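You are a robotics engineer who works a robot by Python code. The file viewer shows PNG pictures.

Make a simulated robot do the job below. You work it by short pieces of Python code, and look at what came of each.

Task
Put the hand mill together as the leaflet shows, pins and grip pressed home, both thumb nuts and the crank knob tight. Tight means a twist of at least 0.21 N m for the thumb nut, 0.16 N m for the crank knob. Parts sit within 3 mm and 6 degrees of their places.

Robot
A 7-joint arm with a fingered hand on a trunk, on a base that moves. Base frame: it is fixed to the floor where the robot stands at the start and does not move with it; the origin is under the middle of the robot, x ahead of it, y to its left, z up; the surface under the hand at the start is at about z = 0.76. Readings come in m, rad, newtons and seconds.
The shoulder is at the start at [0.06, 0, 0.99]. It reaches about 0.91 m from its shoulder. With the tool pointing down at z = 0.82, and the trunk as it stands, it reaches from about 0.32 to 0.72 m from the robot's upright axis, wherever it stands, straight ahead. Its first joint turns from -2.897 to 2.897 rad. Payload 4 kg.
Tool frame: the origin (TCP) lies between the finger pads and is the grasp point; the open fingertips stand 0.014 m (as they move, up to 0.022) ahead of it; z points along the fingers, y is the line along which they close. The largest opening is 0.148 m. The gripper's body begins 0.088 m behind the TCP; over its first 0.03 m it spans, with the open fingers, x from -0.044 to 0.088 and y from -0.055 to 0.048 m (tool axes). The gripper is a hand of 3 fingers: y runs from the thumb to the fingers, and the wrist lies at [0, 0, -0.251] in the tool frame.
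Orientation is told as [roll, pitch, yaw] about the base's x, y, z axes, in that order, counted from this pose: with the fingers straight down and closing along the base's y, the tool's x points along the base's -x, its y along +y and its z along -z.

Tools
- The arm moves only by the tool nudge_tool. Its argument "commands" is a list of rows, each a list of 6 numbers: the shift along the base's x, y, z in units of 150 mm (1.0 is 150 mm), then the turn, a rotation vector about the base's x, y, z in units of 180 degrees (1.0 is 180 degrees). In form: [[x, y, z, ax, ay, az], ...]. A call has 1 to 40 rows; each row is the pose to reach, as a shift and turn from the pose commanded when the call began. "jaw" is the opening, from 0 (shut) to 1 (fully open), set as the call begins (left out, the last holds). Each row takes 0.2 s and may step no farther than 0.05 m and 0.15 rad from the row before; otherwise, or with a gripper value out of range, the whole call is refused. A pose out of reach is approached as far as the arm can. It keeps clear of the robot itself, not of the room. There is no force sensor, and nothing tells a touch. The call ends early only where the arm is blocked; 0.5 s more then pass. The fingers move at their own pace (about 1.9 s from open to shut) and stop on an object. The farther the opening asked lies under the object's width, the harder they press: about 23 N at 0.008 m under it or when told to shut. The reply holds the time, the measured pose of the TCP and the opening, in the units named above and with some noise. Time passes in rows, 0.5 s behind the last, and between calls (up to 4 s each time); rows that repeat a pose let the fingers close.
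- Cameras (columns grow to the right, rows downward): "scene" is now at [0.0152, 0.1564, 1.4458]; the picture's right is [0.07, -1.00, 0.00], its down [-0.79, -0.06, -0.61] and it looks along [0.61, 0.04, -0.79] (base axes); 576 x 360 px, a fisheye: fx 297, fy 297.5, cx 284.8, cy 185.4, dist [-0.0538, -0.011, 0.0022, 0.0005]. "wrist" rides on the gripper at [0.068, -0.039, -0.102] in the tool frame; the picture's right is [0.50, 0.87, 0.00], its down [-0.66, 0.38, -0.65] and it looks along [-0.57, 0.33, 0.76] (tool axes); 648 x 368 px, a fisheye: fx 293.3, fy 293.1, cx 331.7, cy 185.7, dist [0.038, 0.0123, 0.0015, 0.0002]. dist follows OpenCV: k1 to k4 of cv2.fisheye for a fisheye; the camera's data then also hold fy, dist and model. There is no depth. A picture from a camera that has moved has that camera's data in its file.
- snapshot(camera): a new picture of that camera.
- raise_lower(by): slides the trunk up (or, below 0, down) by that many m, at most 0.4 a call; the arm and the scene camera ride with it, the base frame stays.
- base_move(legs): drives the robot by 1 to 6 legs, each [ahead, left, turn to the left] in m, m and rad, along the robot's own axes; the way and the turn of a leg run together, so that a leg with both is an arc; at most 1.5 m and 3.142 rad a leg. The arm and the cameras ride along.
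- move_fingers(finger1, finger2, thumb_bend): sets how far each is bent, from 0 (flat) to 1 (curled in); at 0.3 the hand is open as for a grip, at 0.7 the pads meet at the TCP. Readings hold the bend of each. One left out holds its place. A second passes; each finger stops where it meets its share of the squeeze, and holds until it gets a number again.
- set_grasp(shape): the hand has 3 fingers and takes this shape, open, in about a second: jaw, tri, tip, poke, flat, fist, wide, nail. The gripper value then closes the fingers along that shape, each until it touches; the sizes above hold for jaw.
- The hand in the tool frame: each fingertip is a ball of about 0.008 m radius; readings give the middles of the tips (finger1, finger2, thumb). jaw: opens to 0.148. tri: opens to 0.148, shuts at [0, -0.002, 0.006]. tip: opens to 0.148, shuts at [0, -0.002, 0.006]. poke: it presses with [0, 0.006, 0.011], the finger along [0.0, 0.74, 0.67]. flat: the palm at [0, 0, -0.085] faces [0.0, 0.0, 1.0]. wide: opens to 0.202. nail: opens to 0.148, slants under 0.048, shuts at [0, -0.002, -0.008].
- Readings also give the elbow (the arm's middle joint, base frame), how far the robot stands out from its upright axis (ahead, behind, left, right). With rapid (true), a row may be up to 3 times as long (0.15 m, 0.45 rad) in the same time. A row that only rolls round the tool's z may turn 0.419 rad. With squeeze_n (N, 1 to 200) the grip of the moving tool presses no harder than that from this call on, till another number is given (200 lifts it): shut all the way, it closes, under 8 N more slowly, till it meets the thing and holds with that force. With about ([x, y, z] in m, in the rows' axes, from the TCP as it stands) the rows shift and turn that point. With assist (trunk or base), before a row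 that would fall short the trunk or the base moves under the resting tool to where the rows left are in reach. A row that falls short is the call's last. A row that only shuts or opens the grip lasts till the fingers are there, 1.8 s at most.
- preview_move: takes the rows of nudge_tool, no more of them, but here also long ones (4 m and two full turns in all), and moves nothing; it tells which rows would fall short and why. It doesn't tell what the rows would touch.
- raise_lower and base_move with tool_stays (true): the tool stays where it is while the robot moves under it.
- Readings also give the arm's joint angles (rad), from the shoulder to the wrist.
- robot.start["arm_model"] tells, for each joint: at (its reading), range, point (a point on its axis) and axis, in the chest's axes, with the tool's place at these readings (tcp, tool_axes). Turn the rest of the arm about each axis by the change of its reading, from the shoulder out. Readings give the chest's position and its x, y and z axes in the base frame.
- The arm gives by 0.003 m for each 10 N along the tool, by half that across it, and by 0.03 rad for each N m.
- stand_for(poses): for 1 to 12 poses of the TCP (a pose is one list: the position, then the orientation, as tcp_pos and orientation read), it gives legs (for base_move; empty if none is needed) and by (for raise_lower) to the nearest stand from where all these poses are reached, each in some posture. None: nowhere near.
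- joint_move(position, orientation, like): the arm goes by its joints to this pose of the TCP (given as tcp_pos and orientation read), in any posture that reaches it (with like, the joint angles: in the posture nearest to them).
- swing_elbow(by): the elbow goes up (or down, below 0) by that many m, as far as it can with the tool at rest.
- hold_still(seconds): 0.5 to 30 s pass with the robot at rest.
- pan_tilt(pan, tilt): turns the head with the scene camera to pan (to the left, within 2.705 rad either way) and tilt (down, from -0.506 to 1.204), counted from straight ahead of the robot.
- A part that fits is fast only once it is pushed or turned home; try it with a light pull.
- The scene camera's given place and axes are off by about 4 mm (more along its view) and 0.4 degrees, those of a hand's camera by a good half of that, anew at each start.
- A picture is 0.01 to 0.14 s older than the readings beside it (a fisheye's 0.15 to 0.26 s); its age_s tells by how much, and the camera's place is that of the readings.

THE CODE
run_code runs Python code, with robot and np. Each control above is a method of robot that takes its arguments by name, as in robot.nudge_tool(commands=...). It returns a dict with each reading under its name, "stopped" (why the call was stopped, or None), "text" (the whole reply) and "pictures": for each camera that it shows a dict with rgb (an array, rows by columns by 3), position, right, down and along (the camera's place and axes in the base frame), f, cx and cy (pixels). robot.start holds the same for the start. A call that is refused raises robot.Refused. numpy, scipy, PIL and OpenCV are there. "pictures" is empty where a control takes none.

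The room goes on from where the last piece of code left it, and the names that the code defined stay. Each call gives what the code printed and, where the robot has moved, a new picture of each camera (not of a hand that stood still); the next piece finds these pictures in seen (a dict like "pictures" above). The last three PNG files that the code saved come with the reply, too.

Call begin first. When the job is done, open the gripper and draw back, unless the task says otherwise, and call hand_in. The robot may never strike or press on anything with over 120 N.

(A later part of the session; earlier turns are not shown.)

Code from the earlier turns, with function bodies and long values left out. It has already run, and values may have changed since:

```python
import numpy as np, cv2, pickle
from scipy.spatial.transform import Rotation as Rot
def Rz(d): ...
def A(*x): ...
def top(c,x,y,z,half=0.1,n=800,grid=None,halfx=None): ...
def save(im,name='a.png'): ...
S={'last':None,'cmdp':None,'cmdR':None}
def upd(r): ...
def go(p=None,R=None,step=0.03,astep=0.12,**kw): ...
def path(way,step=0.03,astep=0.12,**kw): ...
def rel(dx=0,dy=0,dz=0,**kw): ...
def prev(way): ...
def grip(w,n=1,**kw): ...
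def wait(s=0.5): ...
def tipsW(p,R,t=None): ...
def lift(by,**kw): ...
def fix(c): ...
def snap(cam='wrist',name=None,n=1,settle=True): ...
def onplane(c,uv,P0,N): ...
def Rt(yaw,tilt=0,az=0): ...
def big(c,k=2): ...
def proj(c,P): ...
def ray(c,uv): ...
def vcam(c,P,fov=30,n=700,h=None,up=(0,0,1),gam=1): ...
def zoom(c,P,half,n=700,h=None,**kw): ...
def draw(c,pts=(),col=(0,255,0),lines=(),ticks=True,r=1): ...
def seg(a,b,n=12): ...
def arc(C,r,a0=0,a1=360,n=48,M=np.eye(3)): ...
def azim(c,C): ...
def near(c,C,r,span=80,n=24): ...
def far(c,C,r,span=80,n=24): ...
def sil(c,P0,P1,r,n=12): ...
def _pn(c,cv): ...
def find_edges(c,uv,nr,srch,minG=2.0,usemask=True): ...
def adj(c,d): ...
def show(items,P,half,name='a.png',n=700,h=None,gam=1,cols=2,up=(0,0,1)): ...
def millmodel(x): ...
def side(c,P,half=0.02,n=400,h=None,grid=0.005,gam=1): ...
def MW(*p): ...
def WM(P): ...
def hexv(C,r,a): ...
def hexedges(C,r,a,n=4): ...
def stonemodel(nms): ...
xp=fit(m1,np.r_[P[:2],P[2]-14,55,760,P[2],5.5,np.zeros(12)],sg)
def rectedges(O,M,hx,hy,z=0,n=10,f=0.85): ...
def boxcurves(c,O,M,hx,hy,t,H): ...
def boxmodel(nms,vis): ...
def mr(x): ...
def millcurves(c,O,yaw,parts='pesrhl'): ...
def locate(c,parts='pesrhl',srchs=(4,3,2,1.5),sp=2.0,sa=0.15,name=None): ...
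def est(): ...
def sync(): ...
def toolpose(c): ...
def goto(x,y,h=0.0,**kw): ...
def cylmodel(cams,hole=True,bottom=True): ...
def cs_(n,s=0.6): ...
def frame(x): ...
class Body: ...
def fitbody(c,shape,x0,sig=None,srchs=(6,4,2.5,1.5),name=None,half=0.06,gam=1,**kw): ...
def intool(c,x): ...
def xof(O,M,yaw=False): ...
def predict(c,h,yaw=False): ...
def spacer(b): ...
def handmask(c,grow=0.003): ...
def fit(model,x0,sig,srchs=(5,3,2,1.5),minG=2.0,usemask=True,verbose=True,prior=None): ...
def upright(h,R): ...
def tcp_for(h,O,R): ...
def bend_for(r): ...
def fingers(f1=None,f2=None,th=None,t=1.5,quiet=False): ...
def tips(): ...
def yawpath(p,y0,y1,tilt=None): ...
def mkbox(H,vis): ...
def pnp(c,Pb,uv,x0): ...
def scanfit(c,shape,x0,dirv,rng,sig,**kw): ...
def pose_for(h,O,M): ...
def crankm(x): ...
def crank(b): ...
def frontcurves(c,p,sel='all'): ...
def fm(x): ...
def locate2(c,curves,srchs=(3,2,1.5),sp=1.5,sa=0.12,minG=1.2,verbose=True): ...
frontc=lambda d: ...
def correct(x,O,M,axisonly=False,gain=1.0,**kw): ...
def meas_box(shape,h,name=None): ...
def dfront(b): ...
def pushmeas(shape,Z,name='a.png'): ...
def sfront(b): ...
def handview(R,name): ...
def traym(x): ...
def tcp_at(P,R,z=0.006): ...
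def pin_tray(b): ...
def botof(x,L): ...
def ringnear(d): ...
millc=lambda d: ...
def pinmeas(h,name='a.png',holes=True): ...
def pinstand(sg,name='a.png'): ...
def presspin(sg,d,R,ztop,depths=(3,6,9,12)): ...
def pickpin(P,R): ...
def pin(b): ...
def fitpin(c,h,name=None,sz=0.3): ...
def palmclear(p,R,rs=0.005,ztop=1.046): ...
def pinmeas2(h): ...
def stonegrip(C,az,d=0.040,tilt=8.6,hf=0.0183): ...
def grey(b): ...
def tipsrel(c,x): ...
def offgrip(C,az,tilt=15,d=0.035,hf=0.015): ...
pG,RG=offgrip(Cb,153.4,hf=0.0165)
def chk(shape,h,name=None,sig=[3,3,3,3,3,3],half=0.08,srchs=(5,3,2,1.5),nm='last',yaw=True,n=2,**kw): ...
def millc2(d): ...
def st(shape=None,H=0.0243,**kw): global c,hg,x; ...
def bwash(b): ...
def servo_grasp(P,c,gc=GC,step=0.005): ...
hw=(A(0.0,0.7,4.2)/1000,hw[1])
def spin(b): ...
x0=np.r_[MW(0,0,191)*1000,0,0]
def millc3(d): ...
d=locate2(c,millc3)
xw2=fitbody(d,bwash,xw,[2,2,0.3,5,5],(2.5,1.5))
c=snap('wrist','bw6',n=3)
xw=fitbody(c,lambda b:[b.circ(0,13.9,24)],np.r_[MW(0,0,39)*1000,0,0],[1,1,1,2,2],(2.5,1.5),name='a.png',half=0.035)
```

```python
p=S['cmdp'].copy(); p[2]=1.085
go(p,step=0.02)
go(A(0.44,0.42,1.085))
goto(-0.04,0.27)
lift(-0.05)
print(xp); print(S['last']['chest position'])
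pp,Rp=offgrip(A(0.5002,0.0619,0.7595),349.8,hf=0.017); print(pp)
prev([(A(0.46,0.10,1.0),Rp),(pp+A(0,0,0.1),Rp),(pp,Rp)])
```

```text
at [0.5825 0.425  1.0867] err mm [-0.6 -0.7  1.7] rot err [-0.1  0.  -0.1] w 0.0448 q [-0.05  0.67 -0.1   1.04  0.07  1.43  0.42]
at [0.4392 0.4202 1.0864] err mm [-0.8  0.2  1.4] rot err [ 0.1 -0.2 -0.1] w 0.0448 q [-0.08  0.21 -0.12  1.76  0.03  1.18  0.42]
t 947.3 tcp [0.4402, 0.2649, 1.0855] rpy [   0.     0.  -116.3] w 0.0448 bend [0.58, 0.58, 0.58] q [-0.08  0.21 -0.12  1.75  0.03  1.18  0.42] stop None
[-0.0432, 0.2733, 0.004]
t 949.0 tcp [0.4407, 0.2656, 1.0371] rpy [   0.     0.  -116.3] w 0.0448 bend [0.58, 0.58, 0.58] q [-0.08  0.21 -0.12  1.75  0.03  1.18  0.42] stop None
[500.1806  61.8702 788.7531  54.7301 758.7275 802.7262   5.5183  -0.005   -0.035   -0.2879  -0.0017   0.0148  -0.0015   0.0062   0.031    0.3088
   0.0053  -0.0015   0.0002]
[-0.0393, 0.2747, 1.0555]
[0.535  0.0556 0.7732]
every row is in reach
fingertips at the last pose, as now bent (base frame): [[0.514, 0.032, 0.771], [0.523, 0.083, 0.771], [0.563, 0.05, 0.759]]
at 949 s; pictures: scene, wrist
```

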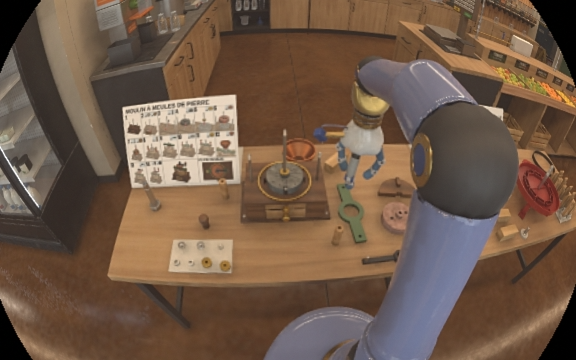

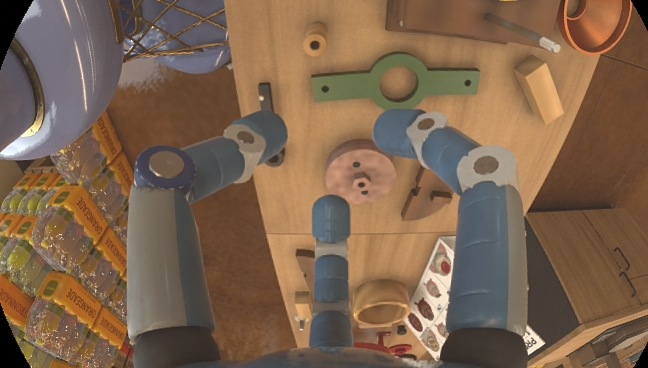

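```python
CPk=A(0.5002,0.0619,0.7595)
pp,Rp=offgrip(CPk,169.8,hf=0.017); print(pp, np.degrees(Rot.from_matrix(Rp@RG.T).as_rotvec()))
upd(robot.set_grasp(shape='nail')); grip(0.036,squeeze_n=200); tips()
fingers(0.3,0.3,None,3)
path([(A(0.46,0.12,0.98),Rp),(pp+A(0,0,0.085),Rp)])
c=snap('wrist','pk0',n=3)
save(top(c,0.5002,0.0619,0.7888,0.07,900,grid=0.01),'a.png'); save(top(c,0.5002,0.0619,0.8027,0.025,900,grid=0.005),'b.png')
```

```text
[0.4654 0.0682 0.7732] [ 0.  -0.  16.4]
at [0.4407 0.2656 1.0368] err mm [ 0.1 -1.1  0.3] rot err [-0.1 -0.   0.1] w 0.0358 q [-0.08  0.22 -0.12  1.75  0.03  1.18  0.42]
bend [0.65, 0.65, 0.53] r [26.2 25.9 25.8] z [-8.7 -7.7 -8.5] w 0.0358
bend [0.3, 0.29, 0.48] r [81.5 82.9 25.8] z [ 5.9  6.2 -8.5] w 0.0831
at [0.4646 0.0671 0.8576] err mm [-0.8 -1.1 -0.6] rot err [-0.2  0.  -0. ] w 0.0831 q [ 0.4   0.52 -0.09  1.96  0.28  0.43 -0.54]
at 961 s; pictures: scene, wrist, a.png, b.png
```

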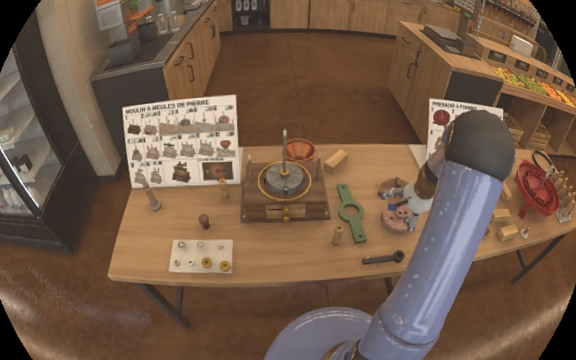

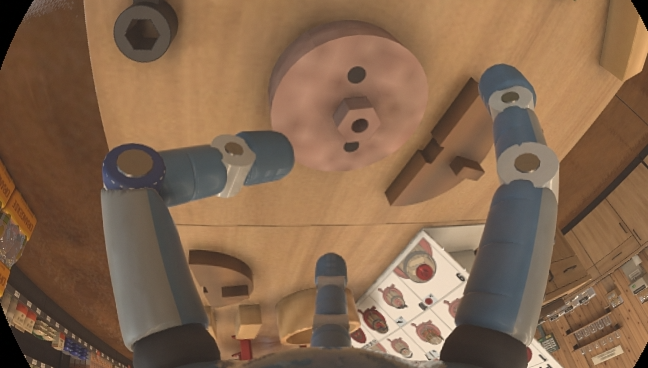

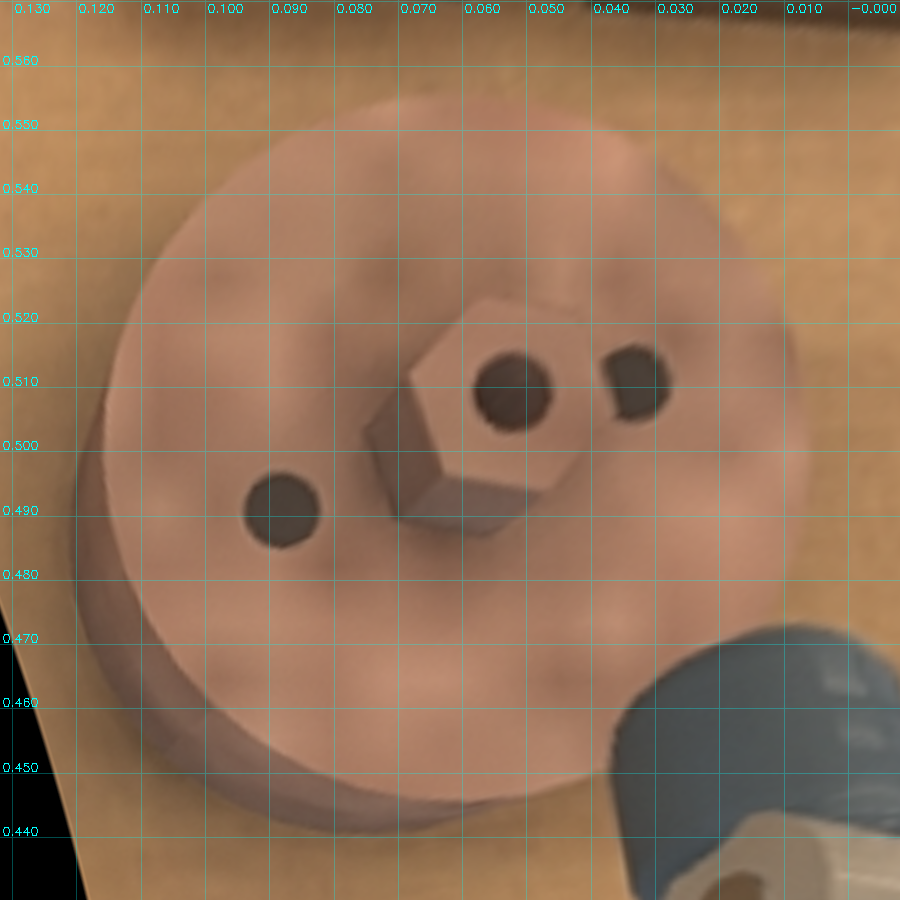

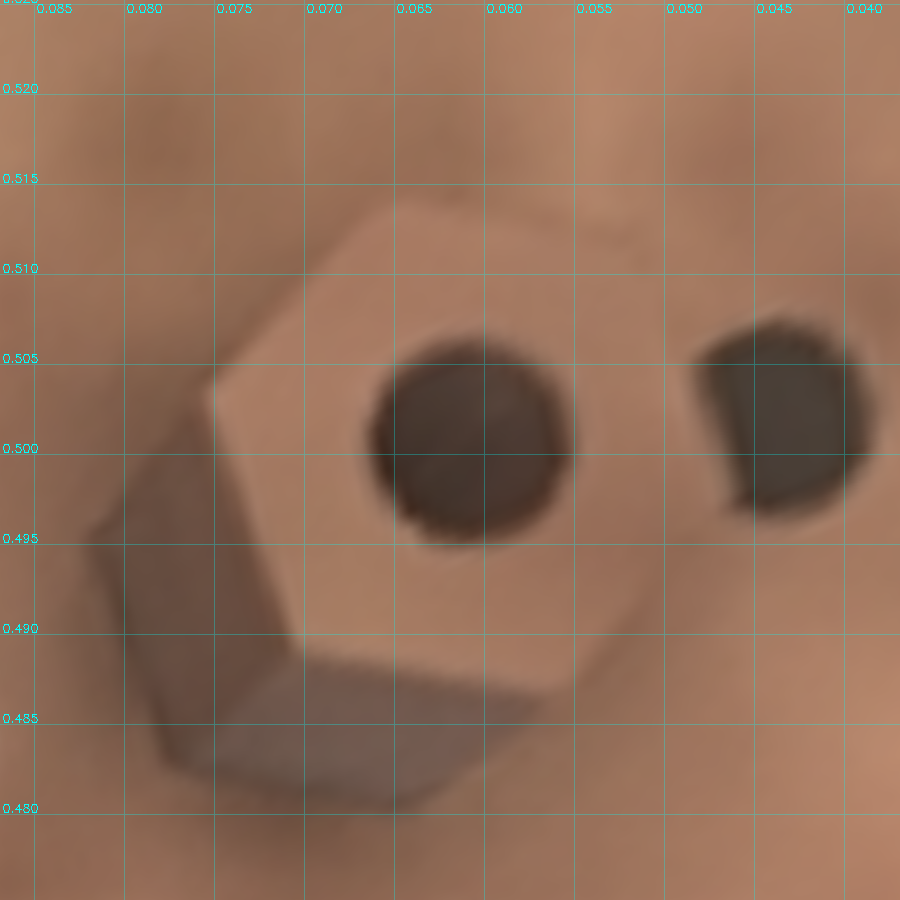

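```python
def pink(b):
    cv=[b.circ(0,54.73,40),b.near(-30,54.73,55,12),b.circ(14,5.55,12)]+[b.circ(0,5.85,10,cy=s*28.9) for s in(1,-1)]
    cv+=b.hexa(14,14.9,0,4)
    return cv
xk=fitbody(c,pink,[500.4,61.2,788.8,0,0,19.8],[3,3,0.7,0.3,0.3,3],(4,2.5,1.5),name='a.png',half=0.07)
CPk=A(xk[0]/1000,xk[1]/1000,0.7595)
pp,Rp=offgrip(CPk,169.8,hf=0.017); back=A(np.cos(np.radians(169.8)),np.sin(np.radians(169.8)),0)
go(pp+back*0.004+A(0,0,0.03),Rp,step=0.012)
c=snap('wrist','pk1',n=2); xk=fitbody(c,pink,xk,[3,3,0.7,0.3,0.3,3],(4,2.5,1.5)); tipsrel(c,xk)
```

```text
fit n 102 of 108 med 0.11 in0.5 0.99 sd [0.09 0.08 0.16 0.14 0.15 0.21]
body [500.25  61.21 789.36   0.04  -0.16  19.7 ]
at [0.4602 0.0679 0.8023] err mm [-1.3 -0.3 -0.9] rot err [-0.2  0.  -0.1] w 0.0831 q [ 0.46  0.63 -0.03  1.98  0.31  0.29 -0.58]
fit n 95 of 108 med 0.11 in0.5 0.95 sd [0.11 0.1  0.11 0.1  0.1  0.21]
body [499.94  61.28 788.78   0.02  -0.13  19.83]
tips radius [71.1 69.8 67.2] az [  58.8 -119.1  150. ] z [16.8 18.3 14.7]
at 963 s; pictures: scene, wrist, a.png
```

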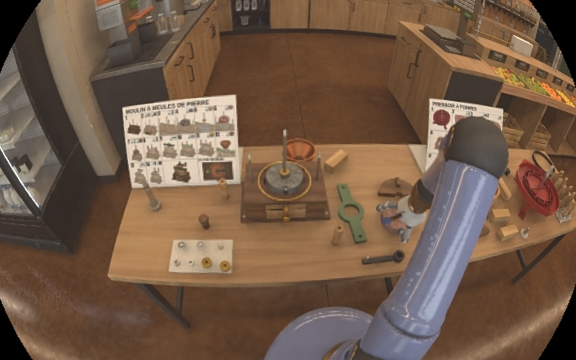

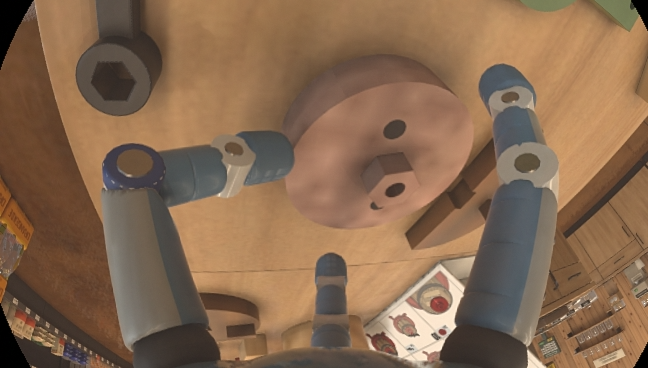

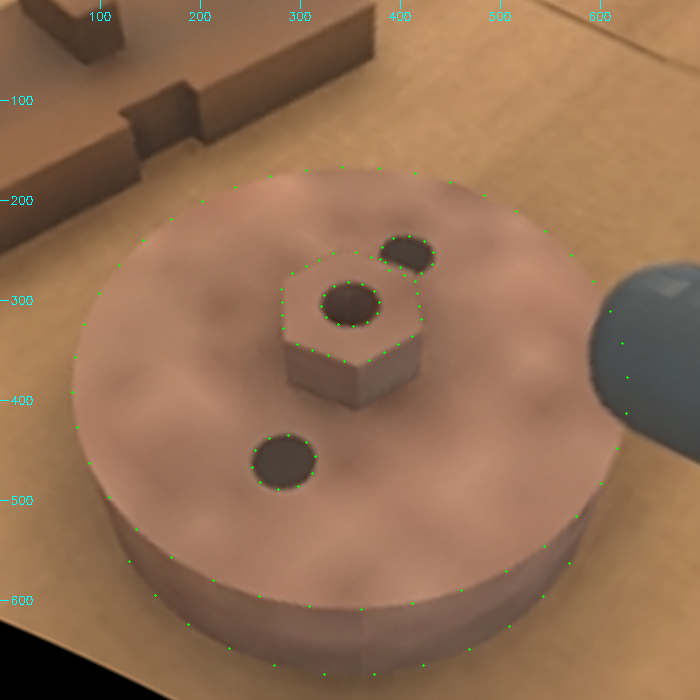

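```python
lift(-0.05,tool_stays=True)
c=snap('wrist','pk1',n=2); xk=fitbody(c,pink,xk,[3,3,0.7,0.3,0.3,3],(4,2.5,1.5)); tipsrel(c,xk)
CPk=A(xk[0]/1000,xk[1]/1000,0.7595); pp,Rp=offgrip(CPk,169.8,hf=0.017)
p,R=toolpose(c); go(S['cmdp']+(pp+back*0.004-p),Rp,step=0.008)
c=snap('wrist','pk2',n=2); xk=fitbody(c,pink,xk,[3,3,0.7,0.3,0.3,3],(4,2.5,1.5)); tipsrel(c,xk)
```

```text
t 964.2 tcp [0.46, 0.0682, 0.803] rpy [  15.1   -0.2 -100.3] w 0.0831 bend [0.3, 0.29, 0.48] q [ 0.42  0.52 -0.08  1.98  0.28  0.41 -0.54] stop None
fit n 96 of 108 med 0.14 in0.5 0.93 sd [0.1  0.09 0.11 0.1  0.1  0.2 ]
body [499.35  61.7  788.49   0.05  -0.2   19.8 ]
tips radius [70.6 70.3 67. ] az [  58.6 -119.   150.3] z [17.4 18.9 15.3]
at [0.4622 0.0684 0.7749] err mm [ 1.7 -0.1  1.1] rot err [-0.2 -0.1 -0.1] w 0.0831 q [ 0.44  0.58 -0.05  1.98  0.3   0.34 -0.56]
fit n 87 of 108 med 0.12 in0.5 0.94 sd [0.1  0.12 0.09 0.09 0.1  0.21]
body [500.32  61.48 788.52   0.02  -0.13  19.55]
tips radius [70.9 70.1 66. ] az [  58.  -117.9  150.4] z [-10.9  -9.5 -13. ]
at 966 s; pictures: scene, wrist
```

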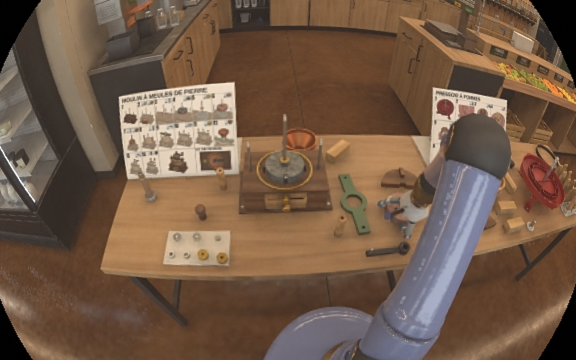

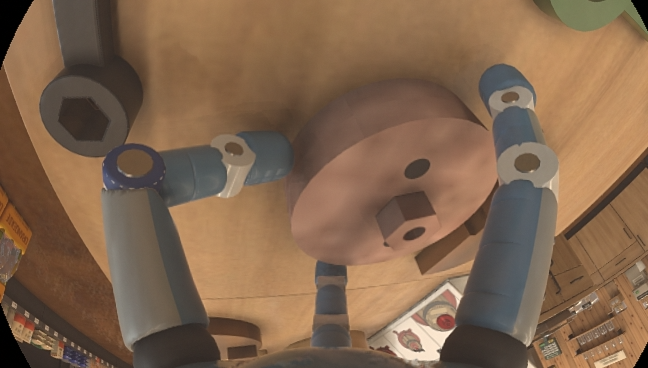

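```python
go(S['cmdp']-back*0.0032+A(0,0,-0.002),step=0.002)
c=snap('wrist','pk3',n=2); xk=fitbody(c,pink,xk,[3,3,0.7,0.3,0.3,3],(4,2.5,1.5)); tipsrel(c,xk)
for b in (0.33,0.37):
    fingers(b,b,None,2.5)
c=snap('wrist','pk3',n=2); xk=fitbody(c,pink,xk,[3,3,0.7,0.3,0.3,3],(4,2.5,1.5)); tipsrel(c,xk)
```

```text
at [0.4648 0.0684 0.7723] err mm [1.2 0.5 0.5] rot err [-0.2  0.  -0.1] w 0.0831 q [ 0.44  0.6  -0.05  1.96  0.3   0.34 -0.56]
fit n 87 of 108 med 0.13 in0.5 0.93 sd [0.1  0.11 0.09 0.09 0.09 0.18]
body [500.46  62.16 789.58  -0.06  -0.12  19.57]
tips radius [71.8 69.6 63. ] az [  55.7 -115.4  149.8] z [-13.7 -12.4 -15.9]
bend [0.33, 0.33, 0.48] r [76.2 75.9 25.8] z [ 6.3  6.3 -8.5] w 0.0787
bend [0.37, 0.36, 0.48] r [70.4 69.2 25.8] z [ 5.9  4.1 -8.5] w 0.0717
fit n 83 of 108 med 0.15 in0.5 0.90 sd [0.1  0.13 0.09 0.11 0.1  0.2 ]
body [499.7   60.83 788.55  -0.12  -0.24  19.51]
tips radius [61.9 59.2 62.6] az [  60.6 -120.8  149.9] z [-14.2 -13.1 -15.9]
at 975 s; pictures: scene, wrist
```

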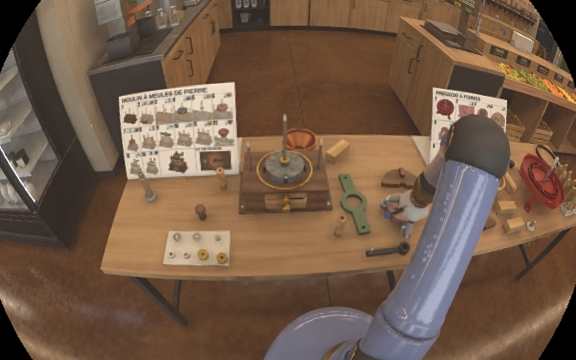

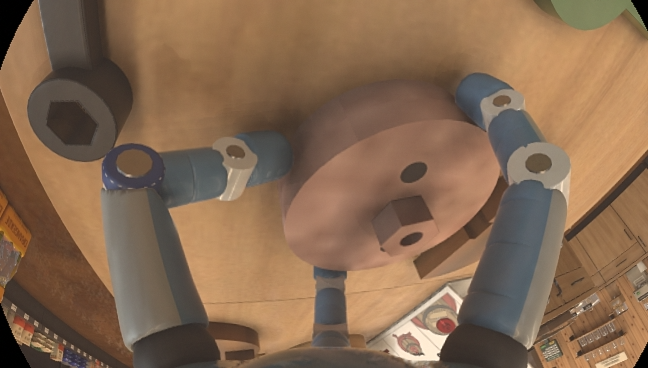

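```python
for b in (0.42,0.5,0.6):
    fingers(b,b,None,2.5)
c=snap('wrist','pk4',n=2); xk=fitbody(c,pink,xk,[3,3,0.7,1,1,3],(4,2.5,1.5)); tipsrel(c,xk)
hg=intool(c,xk); print(hg[0]*1000)
rel(0,0,0.012,step=0.003)
c,x,hg=chk(pink,hg,name='a.png'); tipsrel(c,x); tips()
```

```text
bend [0.37, 0.37, 0.48] r [69.5 68.6 25.8] z [ 5.4  5.  -8.5] w 0.0716
bend [0.37, 0.38, 0.48] r [68.1 67.3 25.8] z [ 5.4  5.  -8.5] w 0.07
bend [0.38, 0.38, 0.48] r [68.5 66.5 25.8] z [ 5.8  7.  -8.5] w 0.0695
fit n 85 of 108 med 0.15 in0.5 0.88 sd [0.1  0.12 0.09 0.11 0.11 0.19]
body [499.97  61.58 788.39  -0.04  -0.18  19.68]
tips radius [61.6 58.7 62.4] az [  63.6 -123.6  150.1] z [-14.4 -16.2 -15.4]
[-0.2858 38.4243 -7.4361]
at [0.463  0.0676 0.784 ] err mm [-0.6 -0.3  0.2] rot err [ 0.3  0.5 -0.1] w 0.0664 q [ 0.44  0.57 -0.06  1.96  0.29  0.39 -0.55]
fit n 37 of 108 med 0.22 in0.5 0.84 sd [0.28 0.42 0.27 0.48 0.34 0.68]
body [500.97  59.75 798.13  -0.02  -3.12  20.15]
in tool [-1.56 39.98 -5.01] drot [-3.43  0.64 -0.38]
tips radius [61.2 57.8 65.2] az [  68.2 -130.5  148.5] z [-15.  -14.1  -9.6]
bend [0.39, 0.4, 0.48] r [65.3 64.5 25.8] z [ 7.6  7.1 -8.5] w 0.0663
at 988 s; pictures: scene, wrist, a.png
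```

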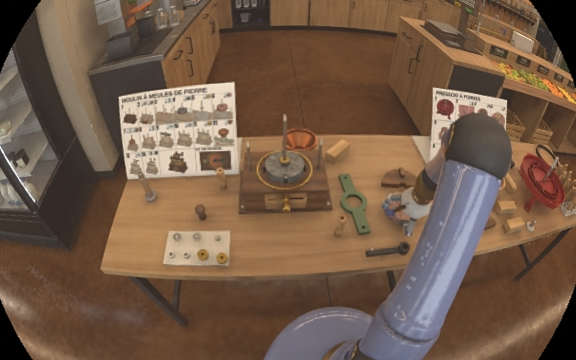

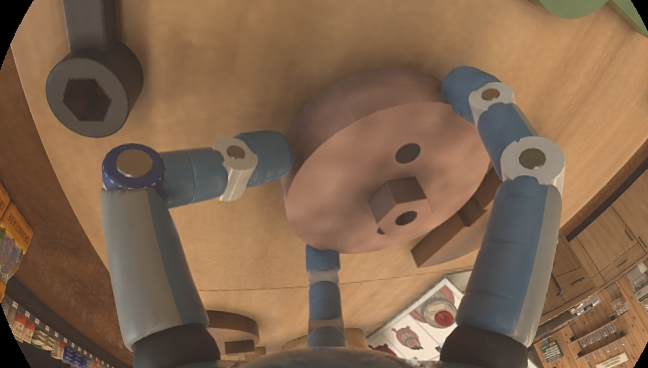

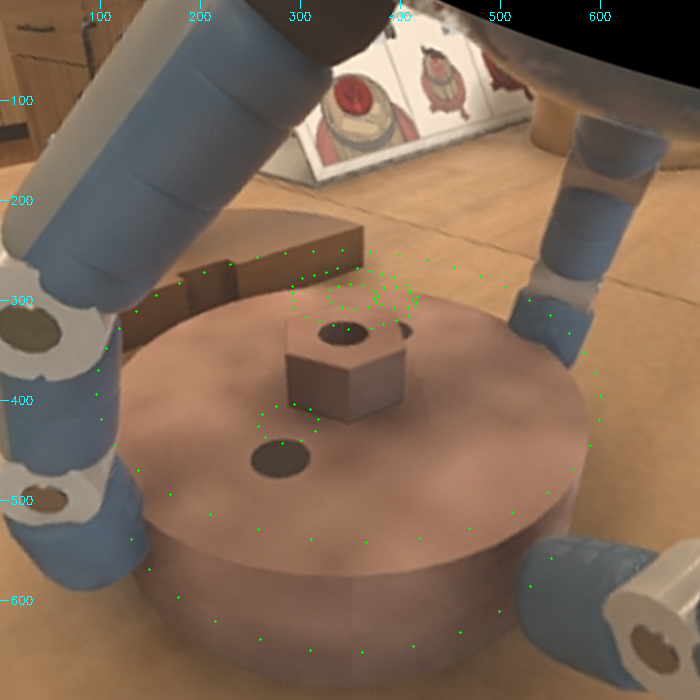

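```python
x=fitbody(c,pink,xk,[4,4,4,4,4,4],(8,6,4,2.5,1.5),name='a.png',half=0.08); tipsrel(c,x)
```

```text
fit n 84 of 108 med 0.16 in0.5 0.88 sd [0.11 0.13 0.11 0.12 0.12 0.22]
body [501.3   61.58 789.26   0.13   0.1   19.18]
tips radius [59.4 59.4 64.6] az [  68.7 -128.4  151.1] z [-6.2 -6.2 -4.3]
at 988 s; pictures: a.png
```

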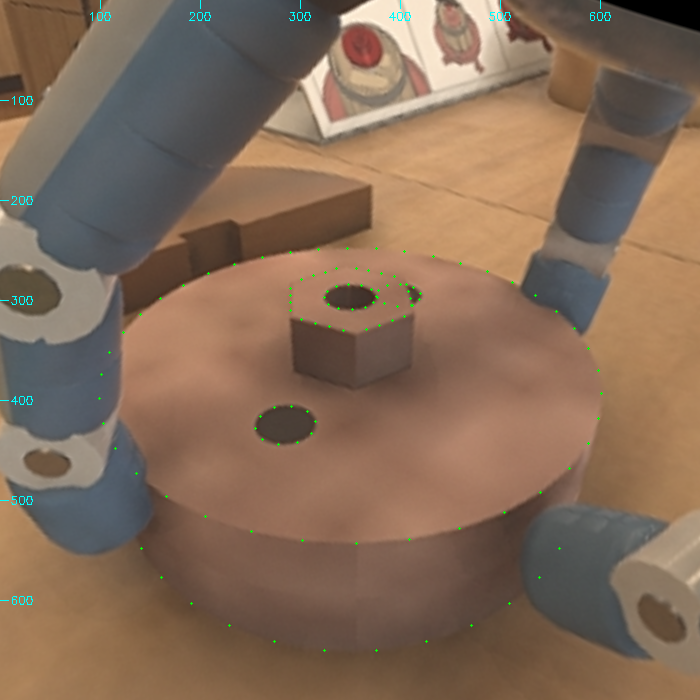

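```python
fingers(0.3,0.3,None,1.5)
go(S['cmdp']+back*0.003+A(0,0,0.06),step=0.01)
upd(robot.set_grasp(shape='nail'))
for w in (0.12,0.10,0.08,0.07,0.06,0.054,0.048,0.04):
    grip(w,quiet=True); wait(0.5); tips()
```

```text
bend [0.3, 0.3, 0.48] r [82.4 81.  25.8] z [ 5.5  6.1 -8.5] w 0.0834
at [0.4615 0.0683 0.843 ] err mm [ 0.8 -0.1 -0.8] rot err [ 0.1  0.1 -0.1] w 0.0834 q [ 0.4   0.44 -0.1   1.95  0.25  0.52 -0.5 ]
bend [0.38, 0.38, 0.39] r [68.1 67.7 68.5] z [6.3 6.5 6. ] w 0.1174
bend [0.43, 0.43, 0.43] r [58.  58.  57.9] z [6.6 6.1 6.2] w 0.0997
bend [0.49, 0.49, 0.48] r [47.2 46.9 48.5] z [5.6 6.1 6.4] w 0.0802
bend [0.51, 0.51, 0.5] r [43.6 44.3 43. ] z [5.6 4.8 5.5] w 0.0695
bend [0.56, 0.56, 0.46] r [37.3 37.1 38.1] z [-1.  -0.6 -0.4] w 0.0591
bend [0.58, 0.58, 0.48] r [35.1 34.4 34.2] z [-5.  -5.1 -3.5] w 0.0529
bend [0.61, 0.61, 0.49] r [31.1 31.5 32. ] z [-8.  -7.8 -7.9] w 0.0487
bend [0.63, 0.64, 0.52] r [27.8 27.5 28.5] z [-7.7 -7.6 -8.4] w 0.0395
at 1007 s; pictures: scene, wrist
```

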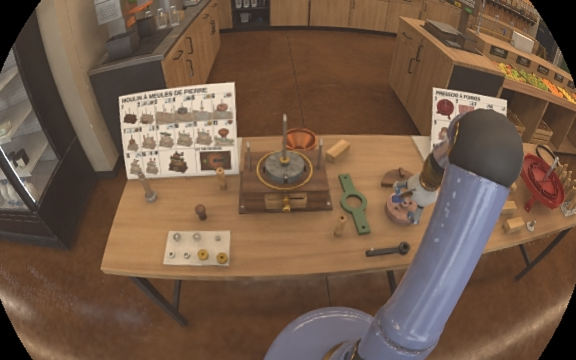

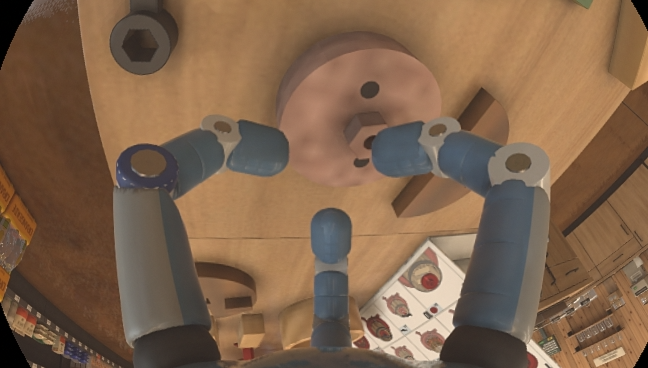

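```python
def offgrip2(Ctop,gap,tilt=15.5,rs=0.0311,dz=-0.0165,rad=0.0627):
    R=Rt(gap+30,tilt,gap); g=A(np.cos(np.radians(gap)),np.sin(np.radians(gap)),0)
    tip=np.array(Ctop)-g*rad+A(0,0,dz)
    return tip-R@A(0.866*rs,0.5*rs,-0.008),R,g
for tl in (15,16,17,18):
  for rad in (0.0627,0.060):
    p_,R_,g_=offgrip2(MW(0,0,55),333.4,tl,rad=rad)
    T=[p_+R_@A(-0.866*.068,0.034,0.006),p_+R_@A(0,-.068,0.006)]
    print(tl,rad,[round(palmclear(p_+A(0,0,z),R_),1) for z in(0,0.03,0.06)],[np.round(WM(t)@Rz(-30),1) for t in T])
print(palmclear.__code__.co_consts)
```

```text
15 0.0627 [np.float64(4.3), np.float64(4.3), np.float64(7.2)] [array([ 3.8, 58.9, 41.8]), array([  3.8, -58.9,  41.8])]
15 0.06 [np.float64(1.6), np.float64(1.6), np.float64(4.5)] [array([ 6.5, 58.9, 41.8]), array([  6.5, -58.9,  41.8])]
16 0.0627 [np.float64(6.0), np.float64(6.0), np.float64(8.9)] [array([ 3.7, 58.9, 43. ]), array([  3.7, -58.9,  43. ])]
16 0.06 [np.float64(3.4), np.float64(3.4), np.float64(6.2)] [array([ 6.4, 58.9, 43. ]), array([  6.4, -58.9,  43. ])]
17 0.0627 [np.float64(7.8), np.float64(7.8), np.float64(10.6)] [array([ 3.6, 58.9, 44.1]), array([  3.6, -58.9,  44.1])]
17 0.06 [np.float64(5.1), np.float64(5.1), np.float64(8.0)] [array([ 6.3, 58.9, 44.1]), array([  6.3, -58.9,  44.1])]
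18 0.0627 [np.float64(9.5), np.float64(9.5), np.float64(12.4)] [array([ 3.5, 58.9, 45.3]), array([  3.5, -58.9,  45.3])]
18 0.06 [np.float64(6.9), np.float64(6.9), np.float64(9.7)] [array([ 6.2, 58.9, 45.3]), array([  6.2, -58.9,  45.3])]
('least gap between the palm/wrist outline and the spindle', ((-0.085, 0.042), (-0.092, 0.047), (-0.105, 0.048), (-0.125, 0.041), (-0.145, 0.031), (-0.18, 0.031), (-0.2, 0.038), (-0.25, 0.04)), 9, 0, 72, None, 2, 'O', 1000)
at 1007 s; pictures: none, as the robot has not moved
```

```python
go(S['cmdp']+A(0,0,0.12),step=0.03)
go(A(0.40,0.31,1.10),Rt(284))
s=snap('scene','s1',n=4)
def outline(s,R0_=0.048):
    p,R=s['tcp'],s['R']; cv=[]
    for z,r in ((-0.085, 0.042), (-0.092, 0.047), (-0.105, 0.048), (-0.125, 0.041), (-0.145, 0.031), (-0.18, 0.031)):
        cv.append(arc(p+R@A(0,0,z),r,0,355,48,R))
    return cv
P=s['tcp']+s['R']@A(0,0,-0.07)
save([zoom(s,P,0.11,700),draw(zoom(s,P,0.11,700),outline(s)+[tipsW(s['tcp'],s['R'])])],'a.png')
```

```text
at [0.4623 0.0699 0.9628] err mm [ 1.6  1.5 -1. ] rot err [ 0.1  0.1 -0.1] w 0.0395 q [ 0.36  0.26 -0.15  1.79  0.16  0.85 -0.4 ]
at [0.4014 0.3092 1.1006] err mm [ 1.4 -0.8  0.6] rot err [ 0.1  0.1 -0. ] w 0.0395 q [ 0.    0.06  0.1   1.59 -0.    1.49 -0.15]
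Traceback (most recent call last):
  File "code149", line 10, in <module>
    save([zoom(s,P,0.11,700),draw(zoom(s,P,0.11,700),outline(s)+[tipsW(s['tcp'],s['R'])])],'a.png')
    ~~~~^^^^^^^^^^^^^^^^^^^^^^^^^^^^^^^^^^^^^^^^^^^^^^^^^^^^^^^^^^^^^^^^^^^^^^^^^^^^^^^^^^^^^^^^^^^
AttributeError: 'dict' object has no attribute 'shape'
at 1011 s; pictures: scene, wrist
```

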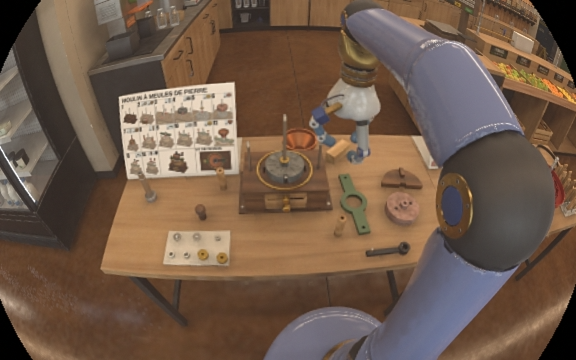

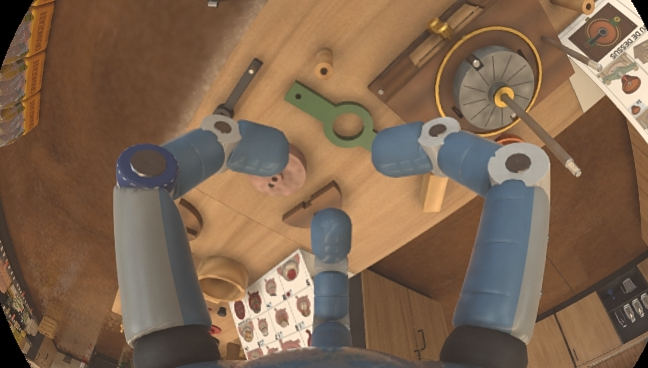

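```python
save([draw(zoom(s,P,0.11,700),[]),draw(zoom(s,P,0.11,700),outline(s)+[tipsW(s['tcp'],s['R'])])],'a.png')
```

```text
at 1011 s; pictures: a.png
```

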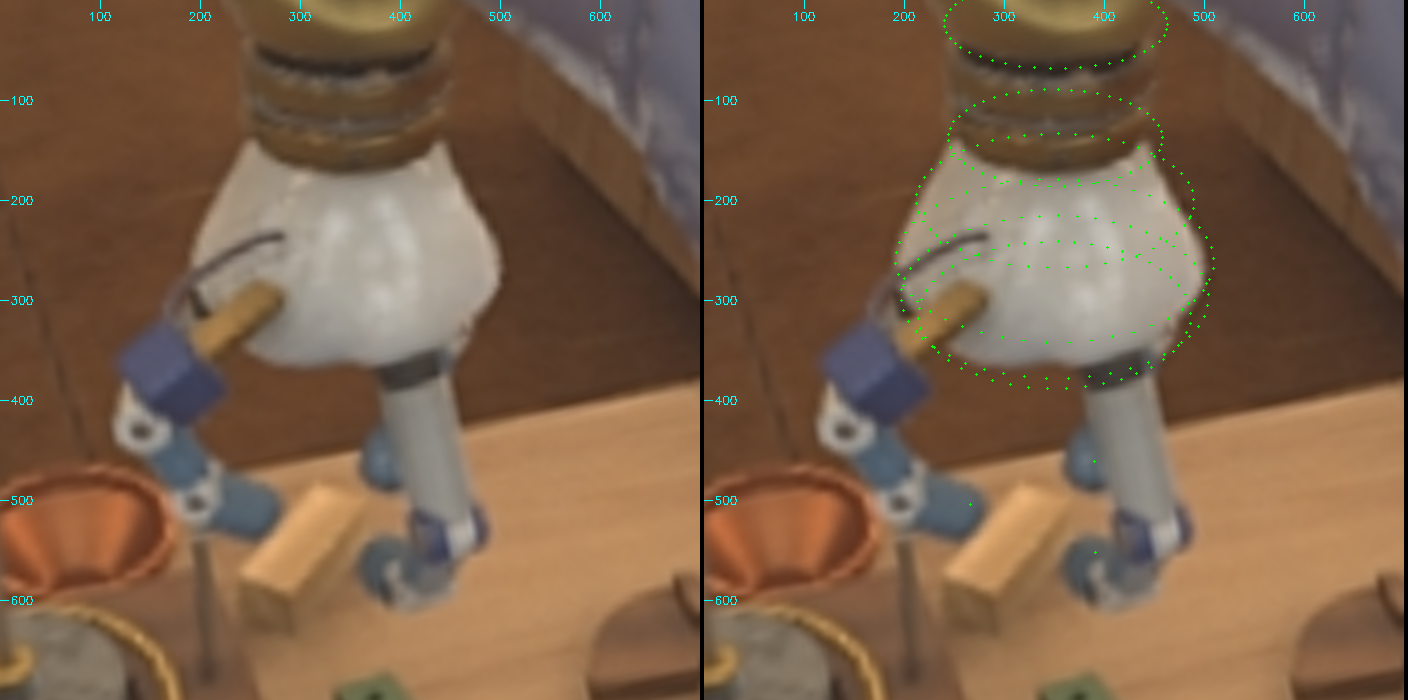

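```python
grip(0.054,quiet=True); grip(0.047); wait(0.5); tips()
fingers(None,0.3,0.3,3)
Ct=A(0.5013,0.0616,0.7888)
pp,Rp,gp=offgrip2(Ct,335,16.5); print(pp)
path([(A(0.44,0.18,1.0),Rt(325,8,335)),(pp-gp*0.004+A(0,0,0.09),Rp),(pp-gp*0.004+A(0,0,0.035),Rp,0.015)])
c=snap('wrist','pk5',n=2); xk=fitbody(c,pink,[501.3,61.6,788.8,0,0,19.2],[3,3,0.7,0.3,0.3,3],(4,2.5,1.5),name='a.png',half=0.08); tipsrel(c,xk)
```

```text
at [0.4015 0.309  1.1003] err mm [ 1.5 -1.   0.3] rot err [ 0.3  0.2 -0.1] w 0.0478 q [ 0.01  0.06  0.1   1.59 -0.    1.49 -0.15]
bend [0.61, 0.61, 0.49] r [30.9 31.2 31. ] z [-8.4 -7.4 -8. ] w 0.0478
bend [0.61, 0.29, 0.31] r [30.9 81.8 83.4] z [-8.4  5.7  6.5] w 0.0883
[0.4736 0.0745 0.7735]
at [0.4688 0.0775 0.8089] err mm [-1.1  1.3  0.4] rot err [ 0.   0.2 -0.2] w 0.0883 q [ 0.46  0.5   0.05  1.98 -0.08  0.37 -2.  ]
fit n 104 of 108 med 0.14 in0.5 0.93 sd [0.13 0.05 0.12 0.12 0.1  0.26]
body [501.33  61.53 788.57   0.04  -0.15  19.23]
tips radius [68.3 71.3 71.8] az [ 135.1   41.8 -129.7] z [19.8 26.1 25.9]
at 1022 s; pictures: scene, wrist, a.png
```

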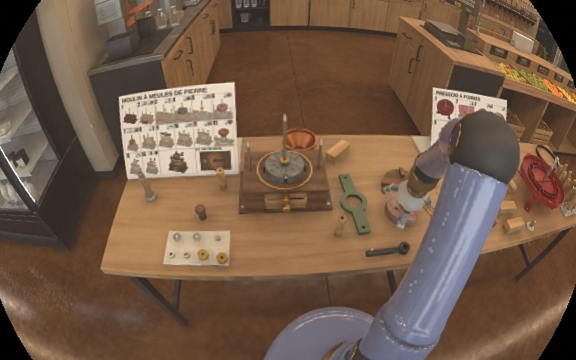

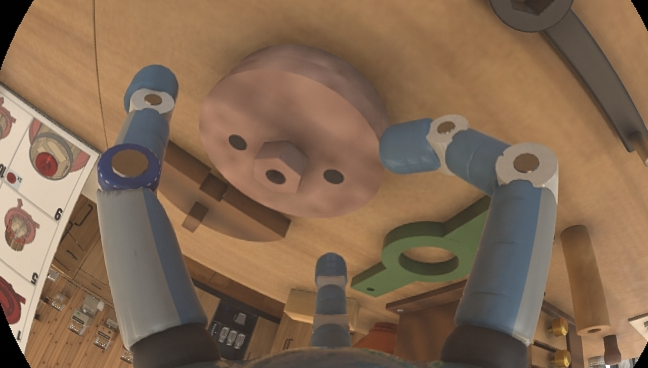

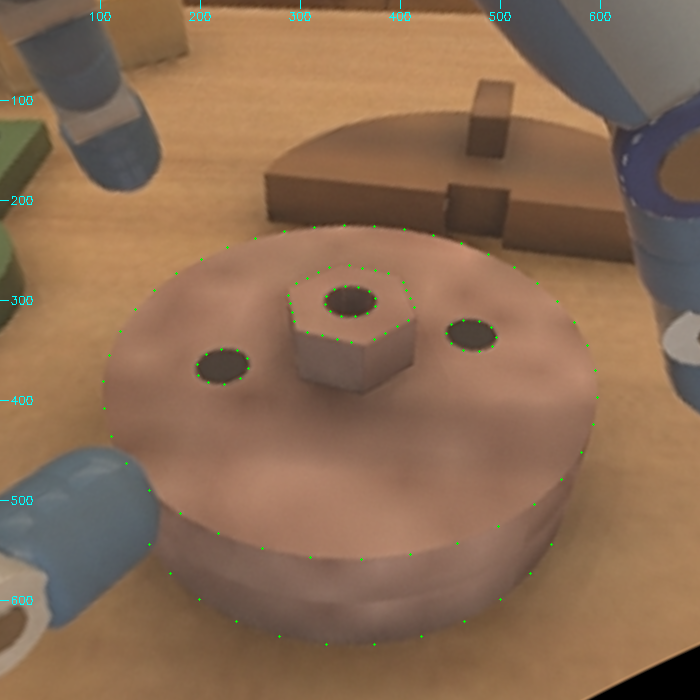

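```python
pp,Rp,gp=offgrip2(xk[:3]/1000,335,16.5)
p,R=toolpose(c); go(S['cmdp']+(pp-gp*0.004-p),Rp,step=0.008)
c=snap('wrist','pk6',n=2); xk=fitbody(c,pink,xk,[3,3,0.7,0.3,0.3,3],(4,2.5,1.5)); tipsrel(c,xk)
pp,Rp,gp=offgrip2(xk[:3]/1000,335,16.5,rad=0.062)
p,R=toolpose(c); go(S['cmdp']+(pp-p),Rp,step=0.002)
c=snap('wrist','pk6',n=2); xk=fitbody(c,pink,xk,[3,3,0.7,0.3,0.3,3],(4,2.5,1.5)); tipsrel(c,xk)
for b in (0.33,0.36):
    fingers(None,b,b,2.5)
c=snap('wrist','pk6',n=2); xk=fitbody(c,pink,xk,[3,3,0.7,0.3,0.3,3],(4,2.5,1.5)); tipsrel(c,xk)
```

```text
at [0.4717 0.0747 0.7725] err mm [ 0.4 -0.4 -0.4] rot err [ 0.2  0.3 -0.2] w 0.0883 q [ 0.45  0.59  0.04  1.98 -0.1   0.29 -1.98]
fit n 95 of 108 med 0.13 in0.5 0.91 sd [0.13 0.05 0.08 0.1  0.08 0.27]
body [501.57  61.52 789.39   0.06  -0.11  19.21]
tips radius [64.9 71.2 72.6] az [ 135.4   39.1 -127. ] z [-17.2 -10.9 -11.1]
at [0.4752 0.0741 0.7741] err mm [ 1.3  0.4 -0.2] rot err [ 0.2  0.3 -0.2] w 0.0883 q [ 0.45  0.59  0.04  1.97 -0.1   0.3  -1.98]
fit n 97 of 108 med 0.19 in0.5 0.94 sd [0.11 0.05 0.08 0.09 0.08 0.27]
body [501.78  61.02 789.33   0.12  -0.08  19.26]
tips radius [61.9 72.1 72.6] az [ 135.    36.7 -124.6] z [-15.6  -9.4  -9.5]
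bend [0.61, 0.33, 0.34] r [30.9 76.  78.8] z [-8.4  6.5  6.2] w 0.0842
bend [0.61, 0.36, 0.38] r [30.9 70.2 73. ] z [-8.4  6.5  5.9] w 0.0788
fit n 93 of 108 med 0.16 in0.5 0.94 sd [0.12 0.06 0.08 0.11 0.08 0.28]
body [501.82  60.98 789.24   0.13  -0.07  19.22]
tips radius [61.9 61.4 63.1] az [ 135.1   40.4 -128. ] z [-15.5 -11.7 -10.3]
at 1032 s; pictures: scene, wrist
```

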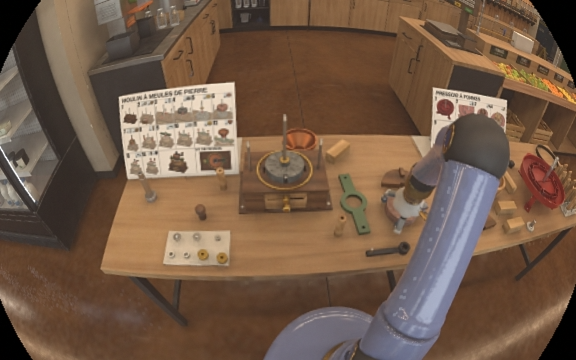

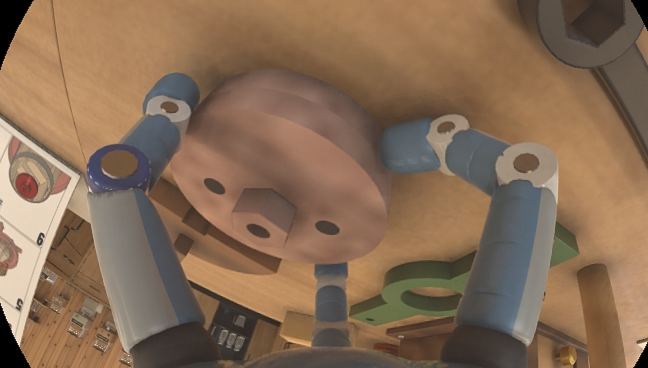

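```python
rel(0,0,-0.002,step=0.002)
for b in (0.39,0.43,0.5):
    fingers(None,b,b,2.5)
    c=snap('wrist','pk7',n=2); xk=fitbody(c,pink,xk,[3,3,0.7,1,1,3],(4,2.5,1.5),verbose=False); tipsrel(c,xk)
```

```text
at [0.4756 0.0739 0.772 ] err mm [ 1.7  0.2 -0.3] rot err [ 0.2  0.2 -0.2] w 0.0786 q [ 0.45  0.6   0.04  1.97 -0.1   0.3  -1.98]
bend [0.61, 0.38, 0.44] r [30.9 66.2 69.3] z [-8.4  6.8  7. ] w 0.077
body [501.53  61.8  788.99   0.12  -0.15  19.22]
tips radius [61.3 57.6 59.9] az [ 135.3   41.1 -128.2] z [-16.9 -13.8 -12.5]
bend [0.61, 0.4, 0.35] r [30.9 62.8 76.3] z [-8.4  4.9  6.3] w 0.0822
body [499.89  59.33 789.24   0.07  -0.12  21.48]
tips radius [60.7 58.3 63.5] az [ 130.6   42.1 -127. ] z [-17.1 -13.3 -11.4]
bend [0.61, 0.4, 0.38] r [31.6 62.6 71.8] z [-8.9  4.4  5.8] w 0.0787
body [499.82  58.83 789.66   0.06  -0.11  21.49]
tips radius [60.5 57.5 61. ] az [ 130.8   42.2 -128.8] z [-16.6 -12.7 -11.8]
at 1045 s; pictures: scene, wrist
```

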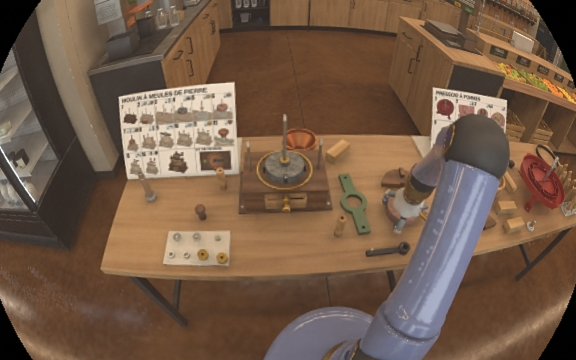

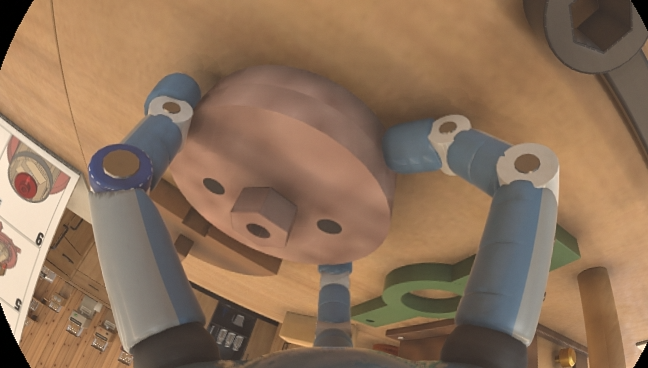

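```python
fingers(None,0.6,0.6,2.5)
c=snap('wrist','pk7',n=2); xk=fitbody(c,pink,xk,[3,3,0.7,1,1,3],(4,2.5,1.5),verbose=False); tipsrel(c,xk)
hg=intool(c,xk); print(hg[0]*1000)
rel(0,0,0.006,step=0.002)
c,x,hg=chk(pink,hg,name='a.png',srchs=(8,6,4,2.5,1.5)); tipsrel(c,x); tips()
```

```text
bend [0.6, 0.4, 0.42] r [33.1 64.  67.6] z [-7.9  5.6  6.7] w 0.0764
body [499.05  61.75 789.17   0.09  -0.09  21.26]
tips radius [60.3 57.4 59.9] az [ 132.8   42.2 -129.2] z [-17.9 -13.9 -13.4]
[-26.0267 -14.5037  -8.2116]
at [0.4745 0.0739 0.7764] err mm [ 0.6  0.2 -1.9] rot err [0.2 0.5 0. ] w 0.0757 q [ 0.45  0.59  0.04  1.96 -0.1   0.31 -1.98]
fit n 89 of 108 med 0.19 in0.5 0.90 sd [0.12 0.06 0.08 0.12 0.09 0.29]
body [498.7   64.76 790.62  -0.39   0.36  22.06]
in tool [-25.44 -12.89  -7.29] drot [ 0.11 -0.07 -0.74]
tips radius [59.8 57.3 59.8] az [ 133.1   41.9 -128.7] z [-16.8 -12.5 -12.6]
bend [0.59, 0.4, 0.43] r [33.6 64.3 66.6] z [-7.8  5.3  7. ] w 0.0757
at 1050 s; pictures: scene, wrist, a.png
```

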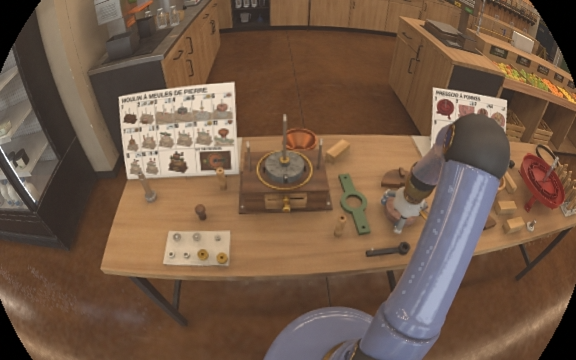

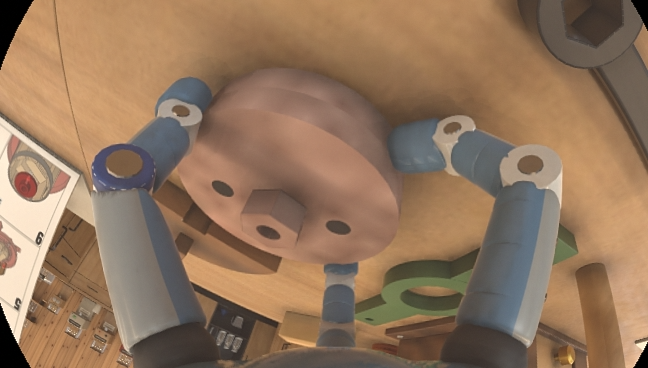

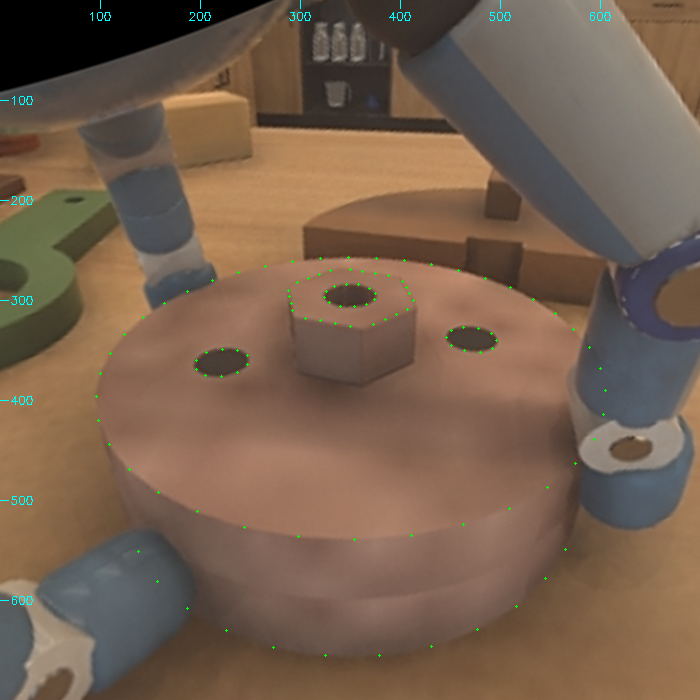

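```python
rel(0,0,0.010,step=0.003)
c,x,hg=chk(pink,hg); tipsrel(c,x); tips()
p0=S['cmdp'].copy()
path([(p0+A(0,0,0.02),Rp),(p0,Rp),(p0+A(-0.02,0.0,0.005),Rp),(p0,Rp)],step=0.008)
c,x,hg=chk(pink,hg); tipsrel(c,x); tips()
```

```text
at [0.4761 0.0739 0.7874] err mm [ 2.2  0.2 -0.9] rot err [0.1 0.5 0.2] w 0.0757 q [ 0.46  0.56  0.05  1.96 -0.1   0.34 -1.98]
fit n 89 of 108 med 0.17 in0.5 0.88 sd [0.09 0.05 0.07 0.12 0.09 0.29]
body [499.06  64.15 801.59  -0.41   0.43  21.97]
in tool [-25.4  -12.83  -7.3 ] drot [0.08 0.07 0.08]
tips radius [59.7 57.3 59.8] az [ 133.2   42.  -128.5] z [-16.8 -12.4 -12.7]
bend [0.59, 0.4, 0.43] r [33.6 64.3 66.6] z [-7.8  5.3  7. ] w 0.0757
at [0.476  0.0752 0.7873] err mm [ 2.1  1.5 -1. ] rot err [-0.2 -0.1  0.1] w 0.0756 q [ 0.44  0.56  0.02  1.97 -0.07  0.32 -2.  ]
fit n 91 of 108 med 0.21 in0.5 0.90 sd [0.09 0.05 0.07 0.12 0.09 0.29]
body [498.93  66.02 802.2   -0.75  -0.19  21.99]
in tool [-25.34 -12.76  -7.25] drot [ 0.06 -0.08 -0.01]
tips radius [60.3 57.2 59.9] az [ 133.1   41.9 -128.5] z [-17.1 -12.3 -12.7]
bend [0.59, 0.4, 0.43] r [34.4 64.3 66.6] z [-7.5  5.3  7. ] w 0.0756
at 1055 s; pictures: scene, wrist
```

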